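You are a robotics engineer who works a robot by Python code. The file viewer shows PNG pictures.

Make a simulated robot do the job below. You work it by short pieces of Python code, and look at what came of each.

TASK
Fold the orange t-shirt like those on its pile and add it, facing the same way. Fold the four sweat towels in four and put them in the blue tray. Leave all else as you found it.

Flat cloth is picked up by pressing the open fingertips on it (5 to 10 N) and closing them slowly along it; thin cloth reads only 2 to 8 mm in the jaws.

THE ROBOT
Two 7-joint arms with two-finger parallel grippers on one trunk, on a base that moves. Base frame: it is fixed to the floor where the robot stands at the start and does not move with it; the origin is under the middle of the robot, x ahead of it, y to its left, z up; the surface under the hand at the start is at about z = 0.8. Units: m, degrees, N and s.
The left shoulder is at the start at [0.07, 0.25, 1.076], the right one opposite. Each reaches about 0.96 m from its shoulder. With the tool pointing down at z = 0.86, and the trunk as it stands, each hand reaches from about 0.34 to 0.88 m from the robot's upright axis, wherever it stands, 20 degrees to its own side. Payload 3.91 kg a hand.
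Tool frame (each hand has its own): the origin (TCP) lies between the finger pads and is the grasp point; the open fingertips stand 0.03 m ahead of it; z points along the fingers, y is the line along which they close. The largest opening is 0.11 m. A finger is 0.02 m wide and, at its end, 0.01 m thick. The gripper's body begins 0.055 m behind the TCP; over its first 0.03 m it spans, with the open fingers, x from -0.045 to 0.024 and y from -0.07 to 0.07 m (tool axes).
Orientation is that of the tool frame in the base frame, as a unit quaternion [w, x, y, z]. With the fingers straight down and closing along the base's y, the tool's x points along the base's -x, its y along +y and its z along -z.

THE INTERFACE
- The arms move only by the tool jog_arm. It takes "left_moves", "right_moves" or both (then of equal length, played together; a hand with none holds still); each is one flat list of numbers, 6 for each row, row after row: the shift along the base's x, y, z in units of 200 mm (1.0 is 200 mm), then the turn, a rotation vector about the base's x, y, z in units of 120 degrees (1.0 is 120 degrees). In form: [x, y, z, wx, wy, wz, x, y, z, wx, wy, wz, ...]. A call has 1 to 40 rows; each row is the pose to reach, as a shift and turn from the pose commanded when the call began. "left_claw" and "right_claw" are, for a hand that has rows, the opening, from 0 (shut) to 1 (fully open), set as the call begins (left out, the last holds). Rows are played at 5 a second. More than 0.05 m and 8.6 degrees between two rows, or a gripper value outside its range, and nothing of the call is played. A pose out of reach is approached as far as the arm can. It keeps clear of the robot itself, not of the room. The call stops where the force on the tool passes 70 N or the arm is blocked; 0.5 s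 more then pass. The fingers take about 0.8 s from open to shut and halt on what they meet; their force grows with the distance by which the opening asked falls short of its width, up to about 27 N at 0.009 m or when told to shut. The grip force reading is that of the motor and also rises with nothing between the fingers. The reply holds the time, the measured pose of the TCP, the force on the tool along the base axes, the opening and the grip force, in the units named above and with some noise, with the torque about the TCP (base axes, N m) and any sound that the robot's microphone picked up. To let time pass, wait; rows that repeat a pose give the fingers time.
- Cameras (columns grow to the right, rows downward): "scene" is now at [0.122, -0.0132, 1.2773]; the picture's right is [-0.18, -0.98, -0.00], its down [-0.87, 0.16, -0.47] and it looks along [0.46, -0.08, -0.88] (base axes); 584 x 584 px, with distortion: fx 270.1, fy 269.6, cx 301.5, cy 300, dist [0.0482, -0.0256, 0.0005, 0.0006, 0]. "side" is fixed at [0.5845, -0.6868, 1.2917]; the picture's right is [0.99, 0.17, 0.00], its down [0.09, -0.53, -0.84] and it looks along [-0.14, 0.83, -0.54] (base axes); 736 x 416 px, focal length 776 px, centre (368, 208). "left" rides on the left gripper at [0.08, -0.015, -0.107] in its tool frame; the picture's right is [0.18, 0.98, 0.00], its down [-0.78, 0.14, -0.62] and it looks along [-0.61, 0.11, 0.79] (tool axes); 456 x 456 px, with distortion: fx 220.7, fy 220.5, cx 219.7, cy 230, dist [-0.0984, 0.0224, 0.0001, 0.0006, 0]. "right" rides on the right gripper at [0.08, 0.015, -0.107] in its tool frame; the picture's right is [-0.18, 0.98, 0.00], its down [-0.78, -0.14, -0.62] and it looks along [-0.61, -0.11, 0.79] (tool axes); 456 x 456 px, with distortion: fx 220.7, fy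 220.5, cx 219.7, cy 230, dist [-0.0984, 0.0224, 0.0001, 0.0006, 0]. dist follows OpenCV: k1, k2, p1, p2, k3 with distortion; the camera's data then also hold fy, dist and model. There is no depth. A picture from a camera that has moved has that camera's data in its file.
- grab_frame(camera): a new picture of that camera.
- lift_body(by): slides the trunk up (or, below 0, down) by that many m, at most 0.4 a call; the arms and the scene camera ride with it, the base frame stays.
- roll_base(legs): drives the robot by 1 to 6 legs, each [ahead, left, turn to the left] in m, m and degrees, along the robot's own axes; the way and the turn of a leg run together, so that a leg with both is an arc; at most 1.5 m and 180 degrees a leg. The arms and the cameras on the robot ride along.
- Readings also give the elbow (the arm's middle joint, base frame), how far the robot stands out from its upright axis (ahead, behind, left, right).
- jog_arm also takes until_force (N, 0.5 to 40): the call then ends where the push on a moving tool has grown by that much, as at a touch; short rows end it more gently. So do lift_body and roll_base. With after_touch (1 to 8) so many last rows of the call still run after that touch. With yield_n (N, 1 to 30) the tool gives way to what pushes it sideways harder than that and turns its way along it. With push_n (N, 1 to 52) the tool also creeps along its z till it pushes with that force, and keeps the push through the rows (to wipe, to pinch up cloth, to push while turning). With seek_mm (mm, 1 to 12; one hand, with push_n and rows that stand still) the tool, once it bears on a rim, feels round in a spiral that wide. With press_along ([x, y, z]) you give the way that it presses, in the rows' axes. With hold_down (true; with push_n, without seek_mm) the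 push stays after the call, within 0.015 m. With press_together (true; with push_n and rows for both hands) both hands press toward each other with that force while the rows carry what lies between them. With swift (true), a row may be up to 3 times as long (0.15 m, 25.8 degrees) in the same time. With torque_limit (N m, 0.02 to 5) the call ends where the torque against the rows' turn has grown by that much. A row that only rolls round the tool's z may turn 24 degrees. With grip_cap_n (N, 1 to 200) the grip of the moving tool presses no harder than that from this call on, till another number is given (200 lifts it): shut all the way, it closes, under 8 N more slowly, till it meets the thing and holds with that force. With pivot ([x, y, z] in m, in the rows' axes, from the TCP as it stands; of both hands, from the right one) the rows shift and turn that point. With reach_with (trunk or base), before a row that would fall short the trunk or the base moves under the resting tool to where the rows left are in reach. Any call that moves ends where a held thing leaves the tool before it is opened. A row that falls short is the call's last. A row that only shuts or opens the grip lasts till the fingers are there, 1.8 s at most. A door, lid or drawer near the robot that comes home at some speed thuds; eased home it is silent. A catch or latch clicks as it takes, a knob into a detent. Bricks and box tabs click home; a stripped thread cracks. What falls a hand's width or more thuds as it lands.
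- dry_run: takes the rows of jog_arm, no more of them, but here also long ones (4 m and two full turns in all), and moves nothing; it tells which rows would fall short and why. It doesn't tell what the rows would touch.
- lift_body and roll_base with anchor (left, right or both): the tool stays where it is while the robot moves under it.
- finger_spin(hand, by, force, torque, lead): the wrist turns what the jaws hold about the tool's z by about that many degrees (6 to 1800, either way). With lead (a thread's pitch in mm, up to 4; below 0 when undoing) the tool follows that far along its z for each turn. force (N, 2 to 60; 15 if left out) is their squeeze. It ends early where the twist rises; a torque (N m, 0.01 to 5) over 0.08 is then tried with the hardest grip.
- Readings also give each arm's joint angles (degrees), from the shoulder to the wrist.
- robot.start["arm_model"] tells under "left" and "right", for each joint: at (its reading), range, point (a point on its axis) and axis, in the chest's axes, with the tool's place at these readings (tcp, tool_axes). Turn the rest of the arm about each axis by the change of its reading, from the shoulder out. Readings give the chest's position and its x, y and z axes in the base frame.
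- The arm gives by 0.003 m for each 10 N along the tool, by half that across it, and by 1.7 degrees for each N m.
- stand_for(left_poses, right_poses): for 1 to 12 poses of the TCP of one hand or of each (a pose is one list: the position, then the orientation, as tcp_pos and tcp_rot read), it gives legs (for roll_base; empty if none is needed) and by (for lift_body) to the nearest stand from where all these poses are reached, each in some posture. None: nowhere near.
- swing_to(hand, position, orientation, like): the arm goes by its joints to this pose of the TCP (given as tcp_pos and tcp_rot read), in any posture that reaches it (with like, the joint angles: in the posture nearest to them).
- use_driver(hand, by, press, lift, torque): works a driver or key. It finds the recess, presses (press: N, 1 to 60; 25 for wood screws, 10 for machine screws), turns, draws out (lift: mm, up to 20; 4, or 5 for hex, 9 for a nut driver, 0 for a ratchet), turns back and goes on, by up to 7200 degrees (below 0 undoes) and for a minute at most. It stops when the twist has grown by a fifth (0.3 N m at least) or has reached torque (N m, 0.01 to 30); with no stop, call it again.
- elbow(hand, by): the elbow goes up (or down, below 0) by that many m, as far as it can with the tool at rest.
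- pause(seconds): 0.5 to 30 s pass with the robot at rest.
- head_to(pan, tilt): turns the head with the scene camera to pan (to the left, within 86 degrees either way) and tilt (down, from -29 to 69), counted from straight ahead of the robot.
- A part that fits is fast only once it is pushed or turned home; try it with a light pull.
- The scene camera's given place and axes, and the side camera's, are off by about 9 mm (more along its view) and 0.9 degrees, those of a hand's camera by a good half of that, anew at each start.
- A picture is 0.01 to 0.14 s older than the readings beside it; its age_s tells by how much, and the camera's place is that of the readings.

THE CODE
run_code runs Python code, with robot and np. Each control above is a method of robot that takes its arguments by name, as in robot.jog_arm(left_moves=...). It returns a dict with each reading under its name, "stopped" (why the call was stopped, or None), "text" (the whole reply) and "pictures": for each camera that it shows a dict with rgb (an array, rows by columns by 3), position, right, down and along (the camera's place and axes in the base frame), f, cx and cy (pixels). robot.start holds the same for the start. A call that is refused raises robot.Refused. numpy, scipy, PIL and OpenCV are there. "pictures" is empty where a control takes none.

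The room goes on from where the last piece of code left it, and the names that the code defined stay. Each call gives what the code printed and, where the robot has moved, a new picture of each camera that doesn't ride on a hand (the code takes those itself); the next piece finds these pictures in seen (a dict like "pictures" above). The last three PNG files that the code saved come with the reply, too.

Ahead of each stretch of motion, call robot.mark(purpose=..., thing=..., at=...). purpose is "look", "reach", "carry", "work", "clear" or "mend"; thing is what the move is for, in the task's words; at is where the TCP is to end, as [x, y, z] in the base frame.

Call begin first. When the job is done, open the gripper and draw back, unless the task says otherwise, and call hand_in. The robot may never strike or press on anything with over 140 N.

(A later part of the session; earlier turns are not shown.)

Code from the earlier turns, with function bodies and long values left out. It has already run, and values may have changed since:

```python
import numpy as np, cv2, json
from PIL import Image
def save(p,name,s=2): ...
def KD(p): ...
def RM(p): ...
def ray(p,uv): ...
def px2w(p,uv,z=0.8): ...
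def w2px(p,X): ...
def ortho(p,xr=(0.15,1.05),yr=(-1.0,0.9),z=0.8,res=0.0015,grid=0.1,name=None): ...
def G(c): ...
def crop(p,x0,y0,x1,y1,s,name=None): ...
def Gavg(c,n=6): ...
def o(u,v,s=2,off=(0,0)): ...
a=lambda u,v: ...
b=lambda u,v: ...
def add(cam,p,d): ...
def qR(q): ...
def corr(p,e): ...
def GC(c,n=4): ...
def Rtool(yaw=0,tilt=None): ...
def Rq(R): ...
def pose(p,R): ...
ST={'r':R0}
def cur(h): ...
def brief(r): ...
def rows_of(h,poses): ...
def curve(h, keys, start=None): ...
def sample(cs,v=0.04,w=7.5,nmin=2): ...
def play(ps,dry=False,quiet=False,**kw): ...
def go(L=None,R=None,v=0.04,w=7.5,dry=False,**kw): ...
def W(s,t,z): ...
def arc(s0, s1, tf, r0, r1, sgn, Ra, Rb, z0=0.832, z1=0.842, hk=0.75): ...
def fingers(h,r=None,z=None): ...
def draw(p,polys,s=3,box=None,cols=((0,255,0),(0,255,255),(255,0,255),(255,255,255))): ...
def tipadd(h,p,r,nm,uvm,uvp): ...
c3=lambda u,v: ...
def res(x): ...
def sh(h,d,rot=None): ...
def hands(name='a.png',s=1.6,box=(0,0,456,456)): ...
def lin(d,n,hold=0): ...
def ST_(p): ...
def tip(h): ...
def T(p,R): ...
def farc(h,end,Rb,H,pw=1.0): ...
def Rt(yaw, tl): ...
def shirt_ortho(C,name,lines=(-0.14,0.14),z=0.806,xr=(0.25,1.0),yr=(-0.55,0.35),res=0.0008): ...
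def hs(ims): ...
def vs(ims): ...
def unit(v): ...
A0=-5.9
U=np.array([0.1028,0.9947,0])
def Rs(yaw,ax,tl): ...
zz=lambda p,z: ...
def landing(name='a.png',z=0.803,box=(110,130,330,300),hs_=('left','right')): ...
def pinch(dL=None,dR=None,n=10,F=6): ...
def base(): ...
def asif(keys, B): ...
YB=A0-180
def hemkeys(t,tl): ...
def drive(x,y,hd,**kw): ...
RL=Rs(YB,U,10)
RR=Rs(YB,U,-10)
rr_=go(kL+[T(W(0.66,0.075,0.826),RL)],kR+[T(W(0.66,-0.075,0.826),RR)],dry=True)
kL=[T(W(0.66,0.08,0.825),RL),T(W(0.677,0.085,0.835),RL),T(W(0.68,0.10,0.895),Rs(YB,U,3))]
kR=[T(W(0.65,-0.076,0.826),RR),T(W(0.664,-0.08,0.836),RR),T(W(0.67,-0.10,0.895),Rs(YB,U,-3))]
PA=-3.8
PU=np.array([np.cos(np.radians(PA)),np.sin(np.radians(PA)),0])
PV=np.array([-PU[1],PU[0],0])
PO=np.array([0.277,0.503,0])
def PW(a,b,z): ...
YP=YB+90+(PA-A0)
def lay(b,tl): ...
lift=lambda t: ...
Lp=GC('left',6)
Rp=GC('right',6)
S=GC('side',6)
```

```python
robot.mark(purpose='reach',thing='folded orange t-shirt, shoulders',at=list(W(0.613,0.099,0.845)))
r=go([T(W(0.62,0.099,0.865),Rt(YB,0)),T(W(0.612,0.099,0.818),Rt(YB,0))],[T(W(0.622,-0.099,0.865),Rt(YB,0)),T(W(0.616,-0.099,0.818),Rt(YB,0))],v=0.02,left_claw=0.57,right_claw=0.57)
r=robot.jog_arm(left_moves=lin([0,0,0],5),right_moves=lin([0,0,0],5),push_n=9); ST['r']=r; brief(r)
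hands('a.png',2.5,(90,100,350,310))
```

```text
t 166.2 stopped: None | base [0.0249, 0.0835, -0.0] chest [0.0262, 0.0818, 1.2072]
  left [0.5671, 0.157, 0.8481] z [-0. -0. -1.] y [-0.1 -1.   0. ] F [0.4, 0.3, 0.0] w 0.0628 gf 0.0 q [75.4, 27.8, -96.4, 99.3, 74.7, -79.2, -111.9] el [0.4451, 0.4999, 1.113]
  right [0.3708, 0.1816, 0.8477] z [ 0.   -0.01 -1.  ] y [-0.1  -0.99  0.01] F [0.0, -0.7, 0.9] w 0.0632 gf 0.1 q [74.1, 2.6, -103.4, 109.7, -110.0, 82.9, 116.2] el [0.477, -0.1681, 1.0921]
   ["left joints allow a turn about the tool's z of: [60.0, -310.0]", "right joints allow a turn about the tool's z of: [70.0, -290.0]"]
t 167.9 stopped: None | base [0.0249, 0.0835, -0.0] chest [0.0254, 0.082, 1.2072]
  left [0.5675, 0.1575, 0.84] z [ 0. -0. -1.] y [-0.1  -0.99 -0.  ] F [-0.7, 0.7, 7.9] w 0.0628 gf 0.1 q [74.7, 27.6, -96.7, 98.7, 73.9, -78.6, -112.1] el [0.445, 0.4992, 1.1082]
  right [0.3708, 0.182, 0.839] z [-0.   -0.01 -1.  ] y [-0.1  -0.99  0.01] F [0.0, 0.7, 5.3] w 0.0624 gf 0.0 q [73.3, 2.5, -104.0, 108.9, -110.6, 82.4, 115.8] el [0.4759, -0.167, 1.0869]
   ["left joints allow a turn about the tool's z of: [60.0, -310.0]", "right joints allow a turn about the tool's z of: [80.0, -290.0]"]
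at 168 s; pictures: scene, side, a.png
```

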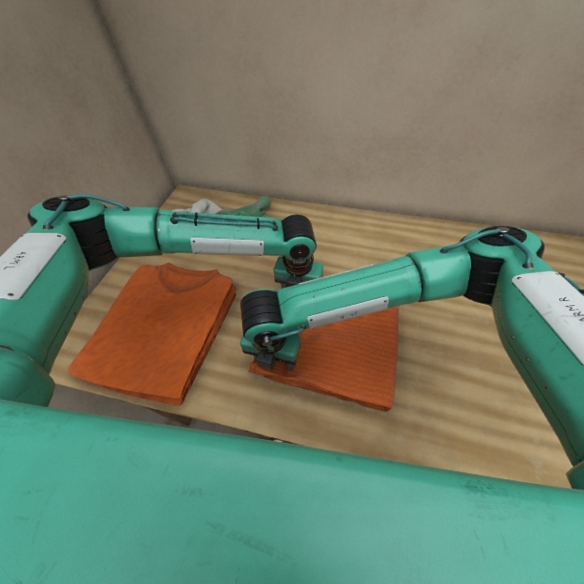

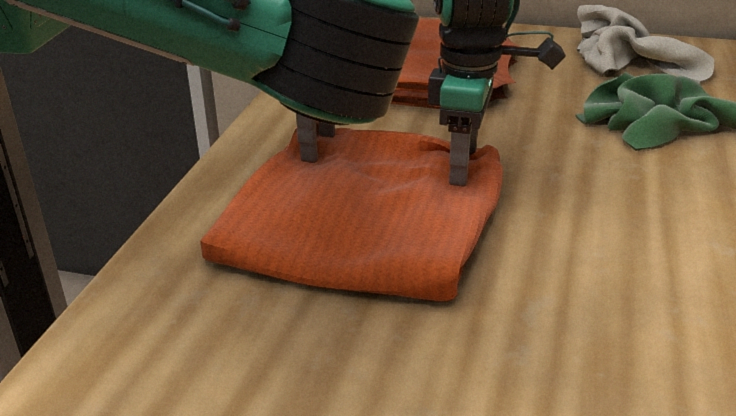

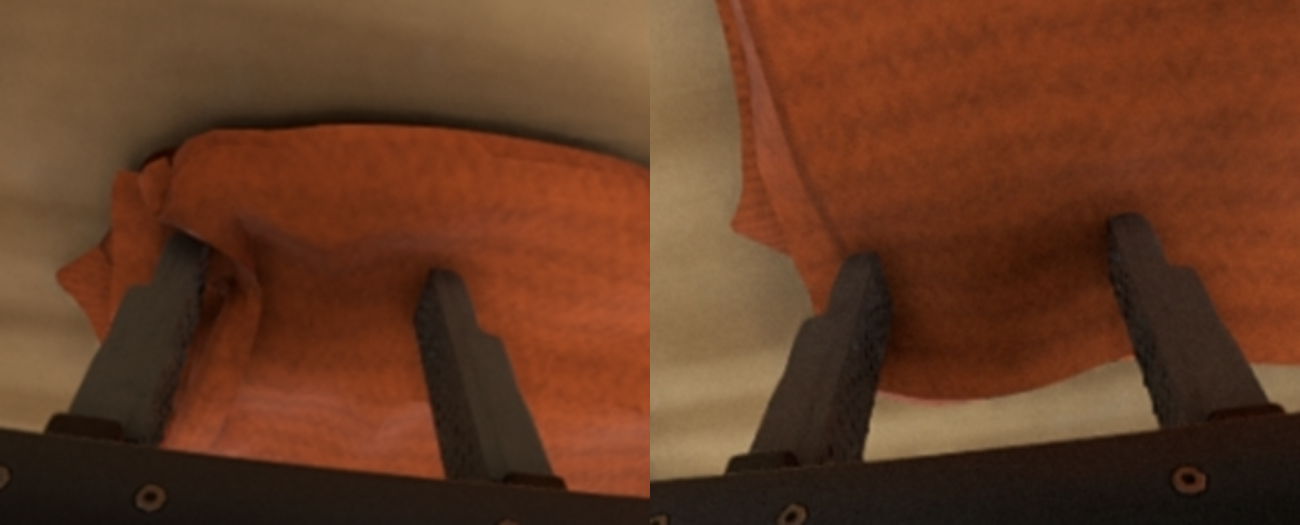

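```python
robot.mark(purpose='work',thing='folded orange t-shirt, pinch both shoulders',at=list(W(0.588,0.099,0.84)))
r=robot.jog_arm(left_moves=lin(-0.025*U,18,1),right_moves=lin(-0.025*U,18,1),left_claw=0,right_claw=0,push_n=9,grip_cap_n=7.5); ST['r']=r; brief(r)
r=robot.jog_arm(left_moves=lin([0,0,0],2),right_moves=lin([0,0,0],2),left_claw=0,right_claw=0,grip_cap_n=200); ST['r']=r; brief(r)
hands('a.png',2.5,(90,100,350,310))
```

```text
t 172.7 stopped: None | base [0.0249, 0.0835, -0.0] chest [0.0253, 0.0822, 1.2072]
  left [0.5655, 0.1327, 0.8398] z [ 0.01  0.   -1.  ] y [-0.1  -0.99 -0.  ] F [1.1, 3.2, 9.7] w 0.0166 gf 5.3 q [74.4, 24.4, -96.5, 97.4, 73.3, -79.3, -110.1] el [0.4531, 0.478, 1.1043]
  right [0.3684, 0.1576, 0.8388] z [ 0. -0. -1.] y [-0.1 -1.  -0. ] F [1.2, 1.1, 8.6] w 0.0143 gf 5.5 q [73.5, 6.1, -104.6, 112.6, -111.9, 81.9, 115.9] el [0.475, -0.1921, 1.088]
   ["left joints allow a turn about the tool's z of: [60.0, -310.0]", "right joints allow a turn about the tool's z of: [80.0, -290.0]"]
t 173.4 stopped: None | base [0.025, 0.0835, -0.0] chest [0.0255, 0.0821, 1.2072]
  left [0.5654, 0.1331, 0.8397] z [ 0.01 -0.   -1.  ] y [-0.1 -1.   0. ] F [0.3, 3.6, 10.0] w 0.0078 gf 20.7 q [74.3, 24.5, -96.4, 97.5, 73.3, -79.1, -110.1] el [0.4521, 0.4793, 1.1039]
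  right [0.3683, 0.1574, 0.8387] z [ 0.01  0.   -1.  ] y [-0.1  -0.99 -0.  ] F [2.5, 0.9, 8.9] w 0.0086 gf 10.9 q [73.5, 6.1, -104.6, 112.7, -112.1, 82.0, 116.1] el [0.475, -0.1921, 1.088]
   ["left joints allow a turn about the tool's z of: [60.0, -310.0]", "right joints allow a turn about the tool's z of: [80.0, -290.0]"]
at 173 s; pictures: scene, side, a.png
```

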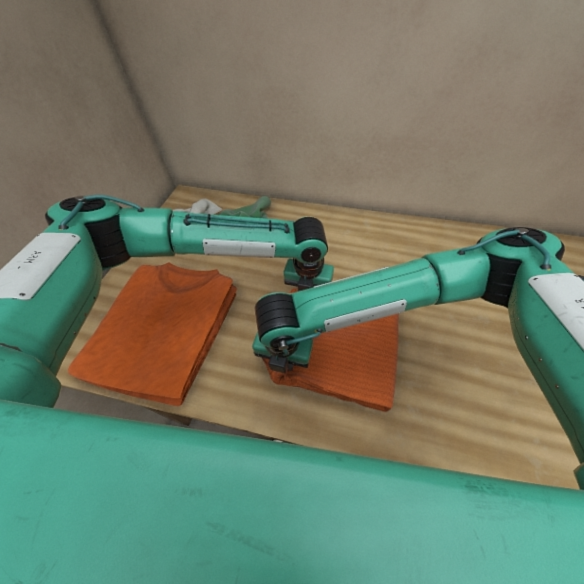

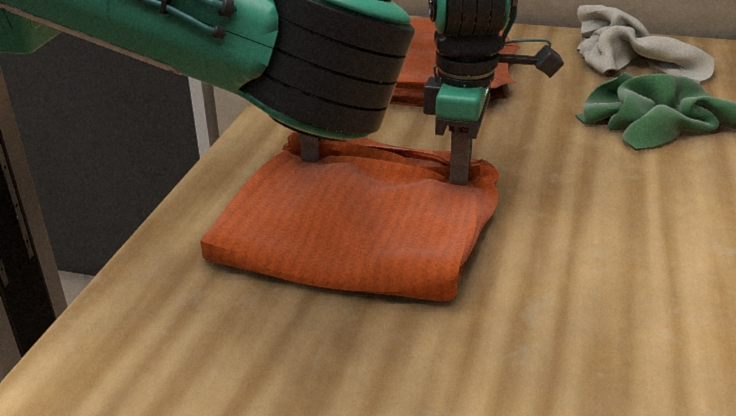

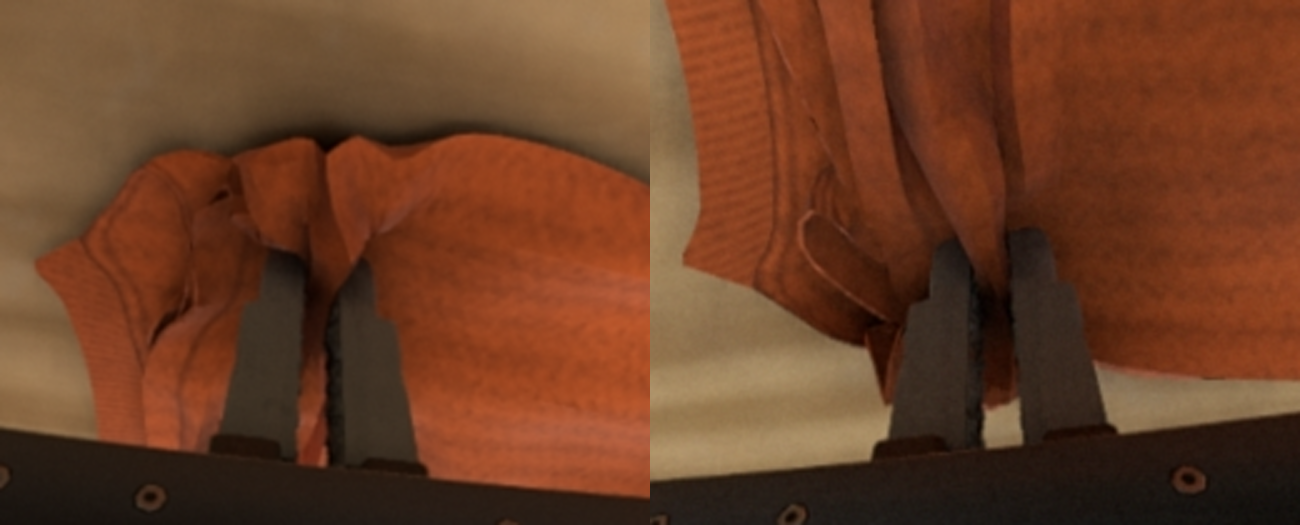

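```python
robot.mark(purpose='carry',thing='folded orange t-shirt, to its pile',at=list(PW(0.25,0.1,0.89)))
a_=tip('left');b_=tip('right')
r=go([T(a_+[0,0,0.045]-0.004*U,Rt(YB,0))],[T(b_+[0,0,0.045]-0.004*U,Rt(YB,0))],v=0.012)
hands('a.png',2.5,(90,100,350,310)); crop(Gavg('side'),150,60,560,330,3,'c.png'); crop(Gavg('scene'),200,250,420,430,5,'b.png')
```

```text
t 175.0 stopped: None | base [0.0249, 0.0835, -0.0] chest [0.0262, 0.0819, 1.2069]
  left [0.5643, 0.1287, 0.8809] z [-0. -0. -1.] y [-0.11 -0.99  0.  ] F [0.1, 0.1, -0.9] w 0.0073 gf 20.2 q [77.1, 24.8, -94.0, 99.7, 76.9, -82.6, -110.0] el [0.456, 0.4801, 1.122]
  right [0.3678, 0.1524, 0.8802] z [-0.01 -0.   -1.  ] y [-0.1 -1.   0. ] F [0.2, -0.6, -0.3] w 0.0078 gf 8.5 q [76.4, 6.9, -100.9, 115.9, -107.4, 85.0, 116.7] el [0.4808, -0.1982, 1.109]
   ["left joints allow a turn about the tool's z of: [60.0, -300.0]", "right joints allow a turn about the tool's z of: [70.0, -290.0]"]
at 176 s; pictures: scene, side, a.png, c.png, b.png
```

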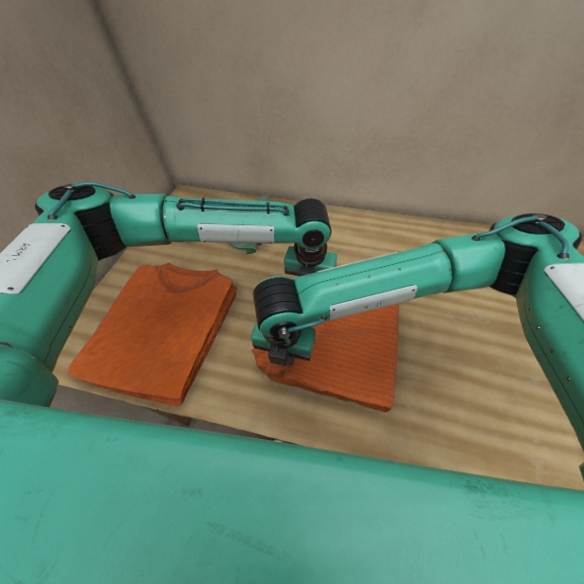

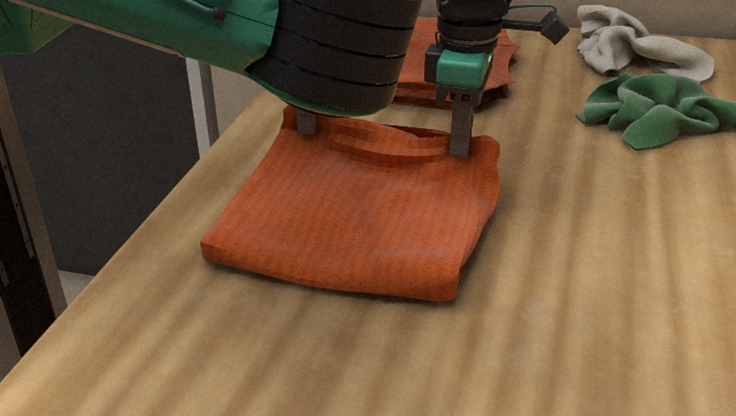

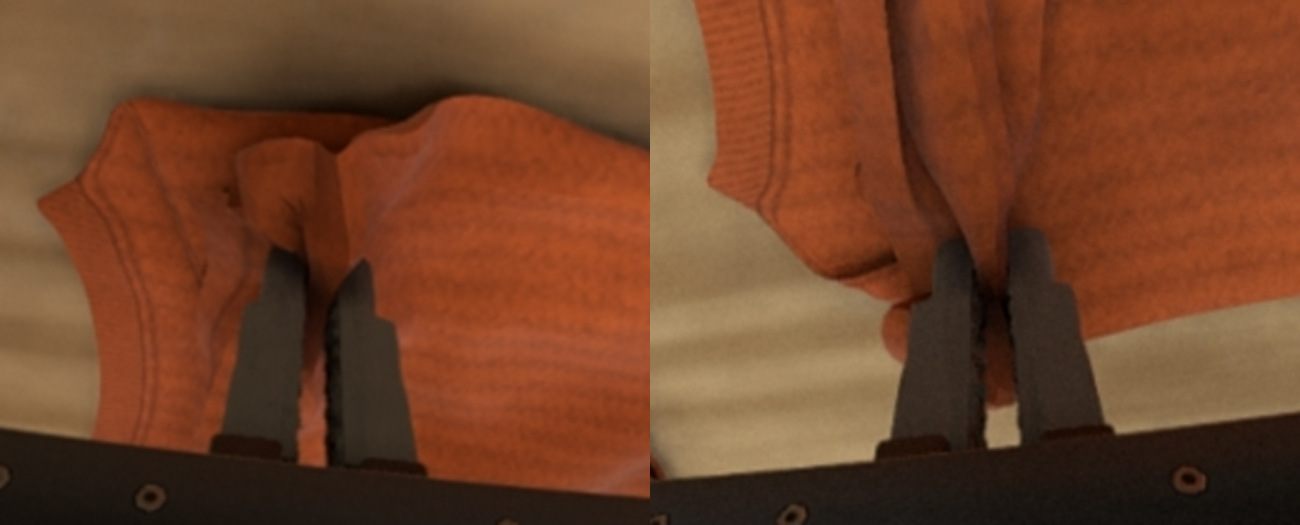

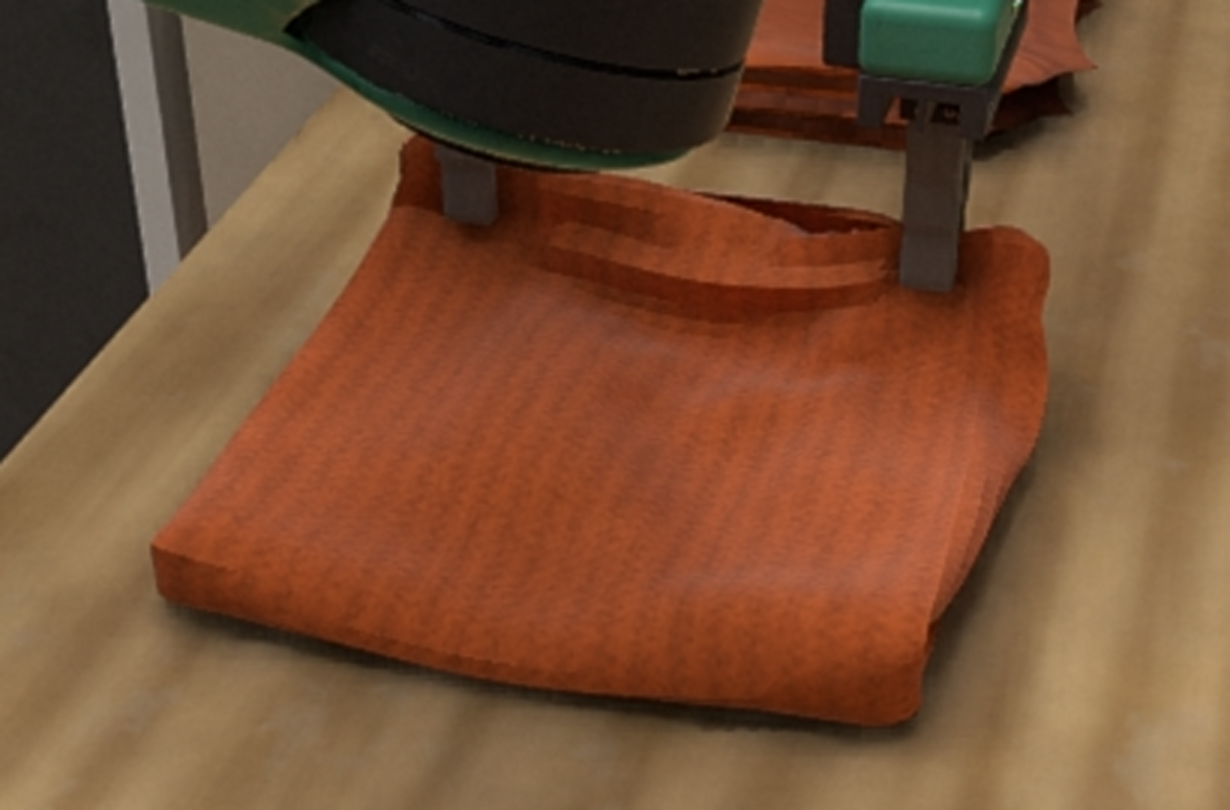

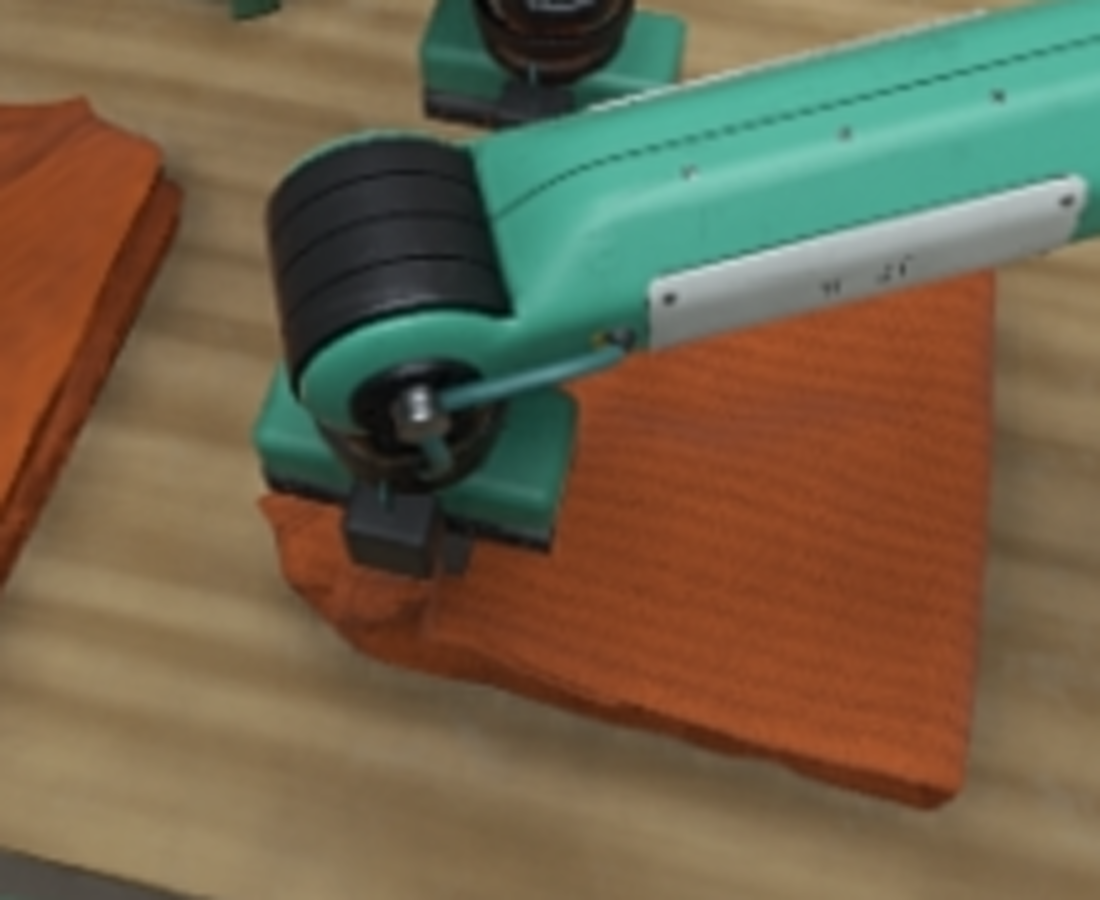

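```python
robot.mark(purpose='mend',thing='orange t-shirt, lay the hem back down',at=list(W(0.62,0.099,0.845)))
go([T(W(0.612,0.10,0.835),Rt(YB,0)),T(W(0.618,0.10,0.8125),Rt(YB,0))],[T(W(0.615,-0.099,0.835),Rt(YB,0)),T(W(0.62,-0.099,0.8115),Rt(YB,0))],v=0.014)
for c in (0.25,0.45):
    r=robot.jog_arm(left_moves=lin(0.012*U,1),right_moves=lin(0.012*U,1),left_claw=c,right_claw=c); ST['r']=r
brief(r)
hands('a.png',2.5,(90,100,350,310)); crop(Gavg('side'),150,60,560,330,3,'c.png')
```

```text
t 177.3 stopped: None | base [0.0249, 0.0835, -0.0] chest [0.0261, 0.0819, 1.207]
  left [0.569, 0.1627, 0.8425] z [-0.01  0.   -1.  ] y [-0.11 -0.99 -0.  ] F [0.4, -0.3, 2.2] w 0.0073 gf 20.1 q [74.2, 28.2, -95.6, 98.6, 74.2, -79.7, -113.5] el [0.442, 0.502, 1.106]
  right [0.3714, 0.1861, 0.8421] z [ 0. -0. -1.] y [-0.11 -0.99  0.  ] F [0.9, -1.0, 3.0] w 0.0078 gf 8.6 q [73.0, 2.2, -103.3, 108.7, -110.8, 83.0, 116.0] el [0.4749, -0.165, 1.0851]
   ["left joints allow a turn about the tool's z of: [60.0, -310.0]", "right joints allow a turn about the tool's z of: [80.0, -290.0]"]
t 179.1 stopped: None | base [0.0249, 0.0835, -0.0] chest [0.0261, 0.0822, 1.2069]
  left [0.5716, 0.1873, 0.8426] z [-0.01  0.   -1.  ] y [-0.1 -1.   0. ] F [0.1, 0.0, 0.4] w 0.0493 gf 0.0 q [74.1, 31.3, -95.4, 99.7, 74.3, -79.3, -115.1] el [0.4329, 0.5219, 1.1081]
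  right [0.3736, 0.2102, 0.8413] z [-0.   -0.01 -1.  ] y [-0.11 -0.99  0.01] F [0.3, -0.7, 0.3] w 0.0473 gf 0.5 q [72.6, -1.2, -102.7, 104.7, -109.9, 83.5, 115.2] el [0.4729, -0.1411, 1.0829]
   ["left joints allow a turn about the tool's z of: [60.0, -310.0]", "right joints allow a turn about the tool's z of: [80.0, -290.0]"]
at 179 s; pictures: scene, side, a.png, c.png
```

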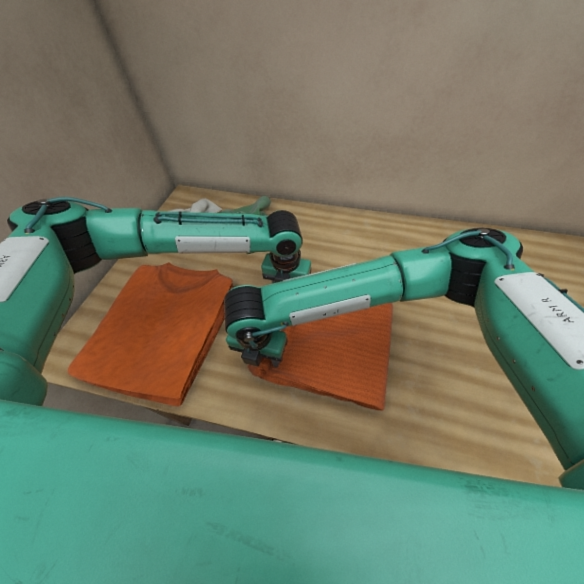

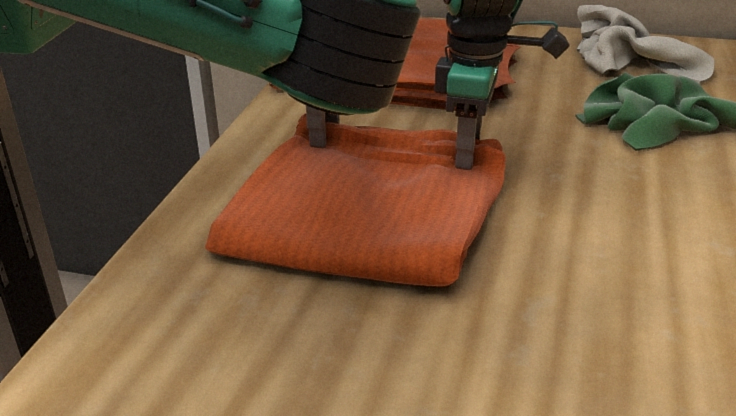

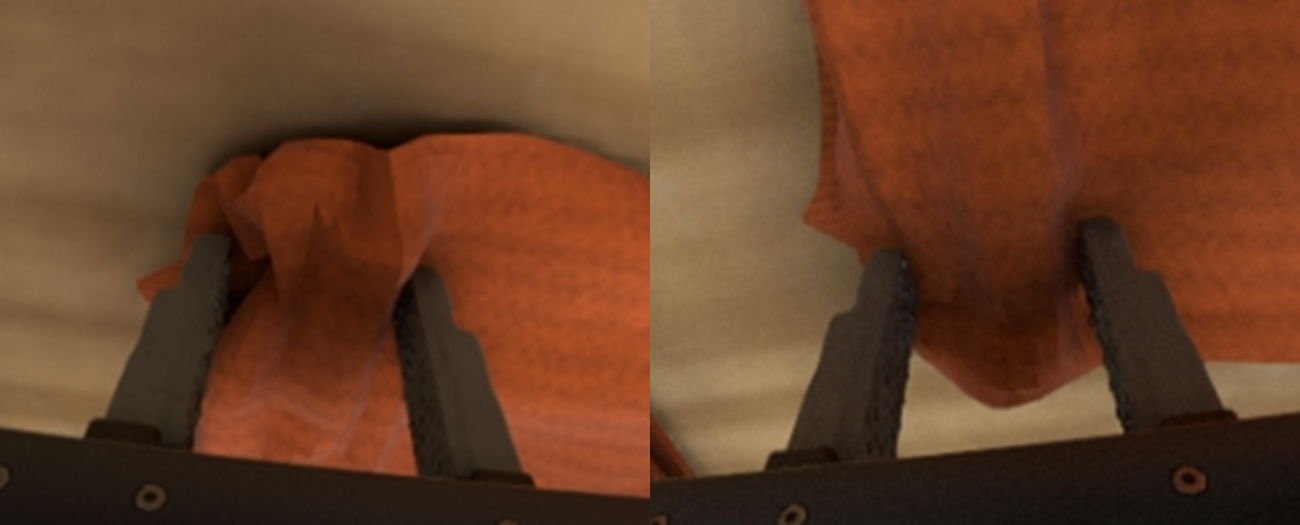

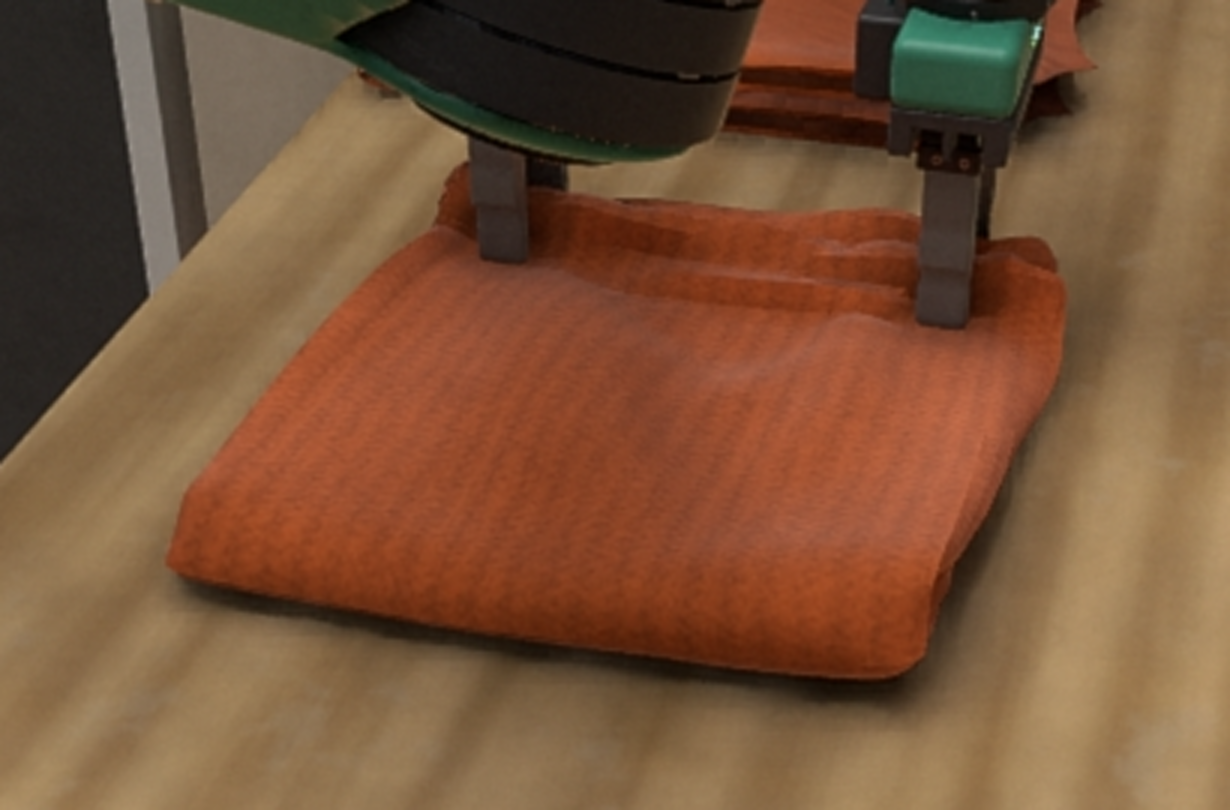

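```python
robot.mark(purpose='reach',thing='folded orange t-shirt, its fold',at=list(W(0.378,0.105,0.89)))
a_=tip('left');b_=tip('right')
kL=[T(a_+[0,0,0.045]+0.006*U,Rt(YB,0)),T(W(0.53,0.104,0.89),Rt(YB,0)),T(W(0.378,0.108,0.86),Rt(YB,0))]
kR=[T(b_+[0,0,0.045]+0.006*U,Rt(YB,0)),T(W(0.53,-0.10,0.89),Rt(YB,0)),T(W(0.378,-0.10,0.86),Rt(YB,0))]
r=go(kL,kR,v=0.035)
landing(z=0.815,box=(90,100,350,310)); shirt_ortho(GC('scene'),'b.png',z=0.815,xr=(0.15,0.75),yr=(-0.3,0.5))
Lp=GC('left',6);Rp=GC('right',6);S=GC('side',6)
Image.fromarray(hs([ortho(p,xr=(0.28,0.64),yr=(-0.15,0.05),z=0.815,res=0.0006,grid=0.05) for p in (S,Rp,Lp)])).save('c.png')
```

```text
t 182.7 stopped: None | base [0.0249, 0.0835, -0.0] chest [0.0263, 0.0812, 1.2059]
  left [0.5532, -0.0759, 0.8892] z [ 0.    0.01 -1.  ] y [-0.11 -0.99 -0.01] F [0.0, 0.3, -0.5] w 0.0493 gf 0.0 q [77.3, -3.6, -93.4, 77.8, 77.7, -85.2, -103.7] el [0.482, 0.2859, 1.117]
  right [0.3458, -0.0543, 0.8901] z [ 0.  0. -1.] y [-0.1  -0.99 -0.  ] F [0.1, -0.1, -0.1] w 0.0502 gf 0.1 q [78.4, 40.9, -105.5, 140.1, -113.8, 82.3, 107.7] el [0.401, -0.416, 1.137]
   ["left joints allow a turn about the tool's z of: [70.0, -300.0]", "right joints allow a turn about the tool's z of: [70.0, -300.0]"]
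at 183 s; pictures: scene, side, a.png, b.png, c.png
```

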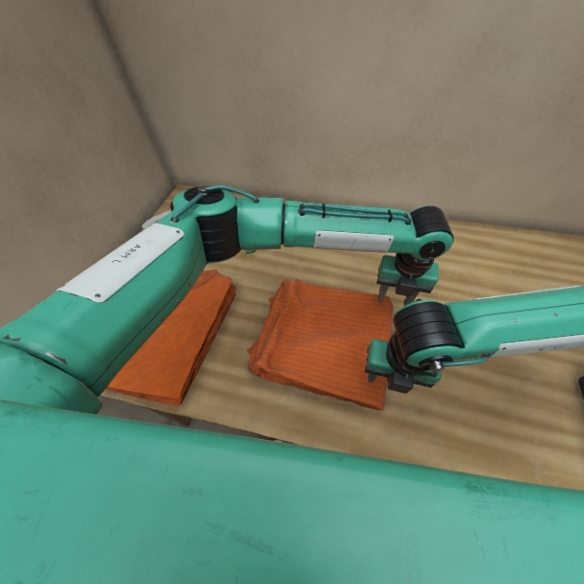

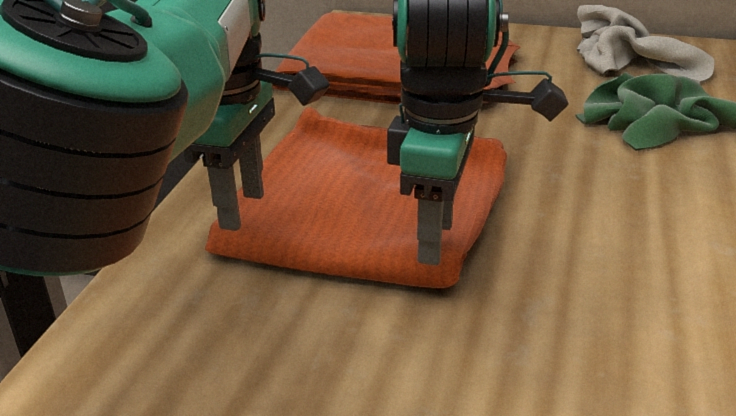

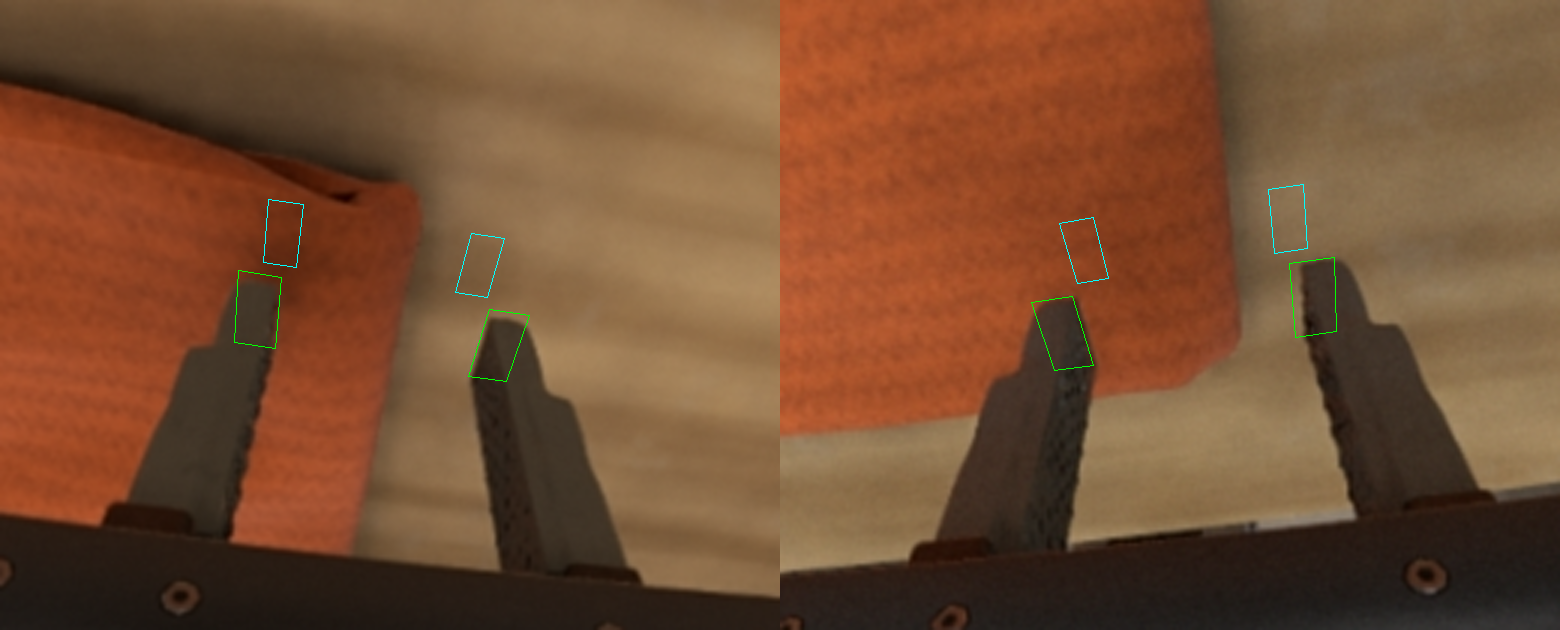

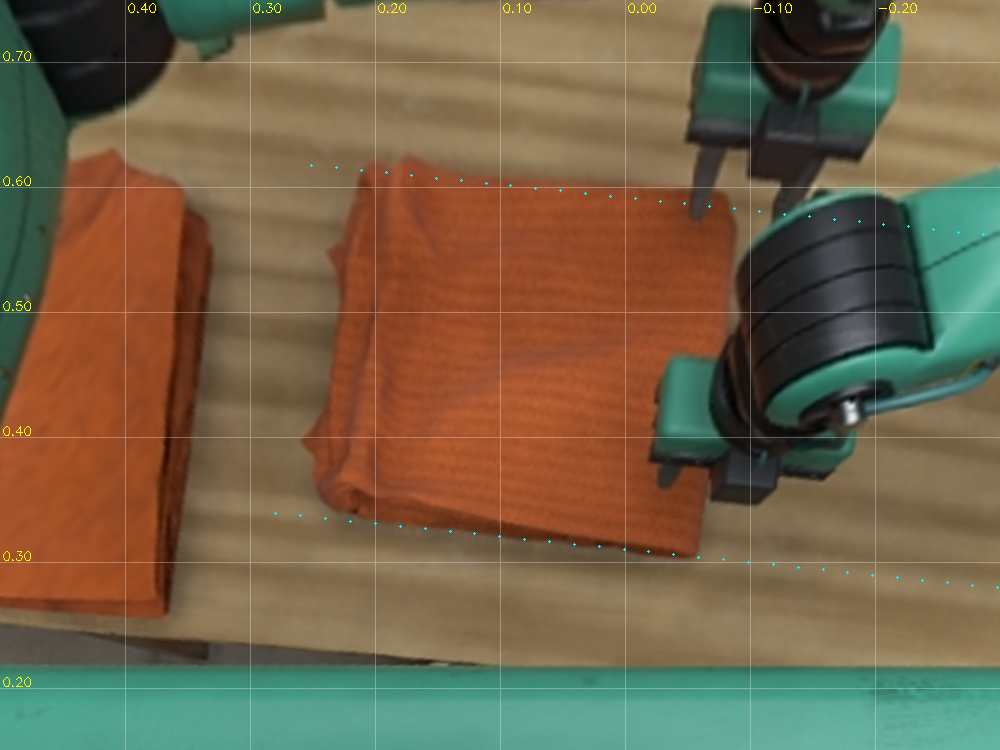

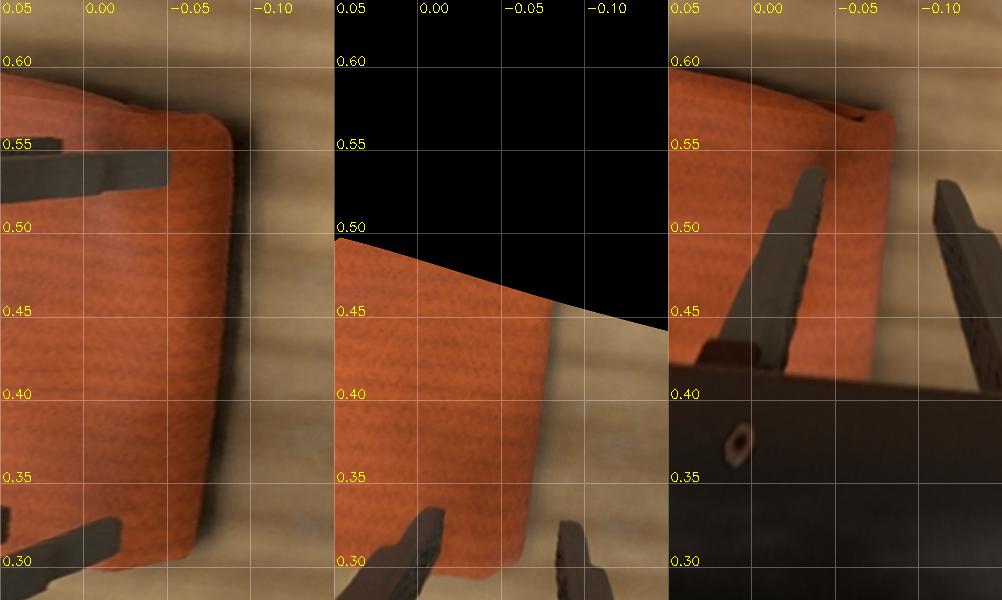

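```python
robot.mark(purpose='work',thing='folded orange t-shirt, pinch its fold',at=list(W(0.374,0.10,0.842)))
r=go([T(W(0.389,0.10,0.83),Rt(YB,0)),T(W(0.391,0.099,0.8115),Rt(YB,0))],[T(W(0.386,-0.11,0.83),Rt(YB,0)),T(W(0.388,-0.111,0.8105),Rt(YB,0))],v=0.015)
l1=hs([crop(Gavg(h),90,100,350,310,2.5) for h in ('left','right')])
r=robot.jog_arm(left_moves=lin(-0.015*U,14,1),right_moves=lin(-0.015*U,14,1),left_claw=0,right_claw=0,grip_cap_n=7.5); ST['r']=r; brief(r)
r=robot.jog_arm(left_moves=lin([0,0,0],2),right_moves=lin([0,0,0],2),left_claw=0,right_claw=0,grip_cap_n=200); ST['r']=r; brief(r)
Image.fromarray(vs([l1,hs([crop(Gavg(h),90,100,350,310,2.5) for h in ('left','right')])])).save('a.png'); crop(Gavg('side'),150,60,560,330,3,'c.png')
```

```text
t 184.3 stopped: None | base [0.0249, 0.0835, -0.0] chest [0.026, 0.0811, 1.2057]
  left [0.544, -0.0624, 0.8425] z [ 0.01 -0.   -1.  ] y [-0.11 -0.99 -0.  ] F [0.3, -0.1, 1.7] w 0.0493 gf 0.0 q [74.2, -1.8, -96.7, 79.1, 75.1, -81.1, -103.1] el [0.4779, 0.298, 1.094]
  right [0.3354, -0.044, 0.8408] z [ 0.    0.01 -1.  ] y [-0.1  -0.99 -0.01] F [0.6, -0.5, 2.0] w 0.0502 gf 0.0 q [72.4, 38.2, -109.1, 136.9, -122.1, 80.6, 109.4] el [0.402, -0.4018, 1.1]
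   ["left joints allow a turn about the tool's z of: [70.0, -300.0]", "right joints allow a turn about the tool's z of: [90.0, -300.0]"]
t 187.9 stopped: None | base [0.0249, 0.0835, -0.0] chest [0.0257, 0.0809, 1.206]
  left [0.5423, -0.0778, 0.843] z [-0.  0. -1.] y [-0.1 -1.  -0. ] F [-0.1, 1.1, 2.6] w 0.0097 gf 7.1 q [73.9, -4.2, -96.4, 76.4, 75.4, -81.5, -103.0] el [0.4749, 0.282, 1.0929]
  right [0.3338, -0.0592, 0.8419] z [-0.    0.01 -1.  ] y [-0.11 -0.99 -0.01] F [0.8, 1.4, 2.9] w 0.0105 gf 6.1 q [73.3, 41.0, -110.1, 137.8, -121.9, 79.4, 108.2] el [0.3919, -0.4171, 1.1081]
   ["left joints allow a turn about the tool's z of: [70.0, -300.0]", "right joints allow a turn about the tool's z of: [90.0, -300.0]"]
t 188.5 stopped: None | base [0.0249, 0.0835, -0.0] chest [0.0258, 0.0812, 1.206]
  left [0.5424, -0.0775, 0.8432] z [-0. -0. -1.] y [-0.1  -0.99  0.  ] F [-0.2, 0.7, 2.4] w 0.0076 gf 22.2 q [73.9, -4.0, -96.3, 76.6, 75.4, -81.4, -103.2] el [0.476, 0.2829, 1.0931]
  right [0.3338, -0.0586, 0.8423] z [-0.  0. -1.] y [-0.11 -0.99 -0.  ] F [1.0, 1.2, 4.8] w 0.0076 gf 16.8 q [73.3, 40.8, -110.1, 137.9, -121.9, 79.6, 108.4] el [0.3931, -0.4161, 1.108]
   ["left joints allow a turn about the tool's z of: [70.0, -300.0]", "right joints allow a turn about the tool's z of: [90.0, -300.0]"]
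at 188 s; pictures: scene, side, a.png, c.png
```

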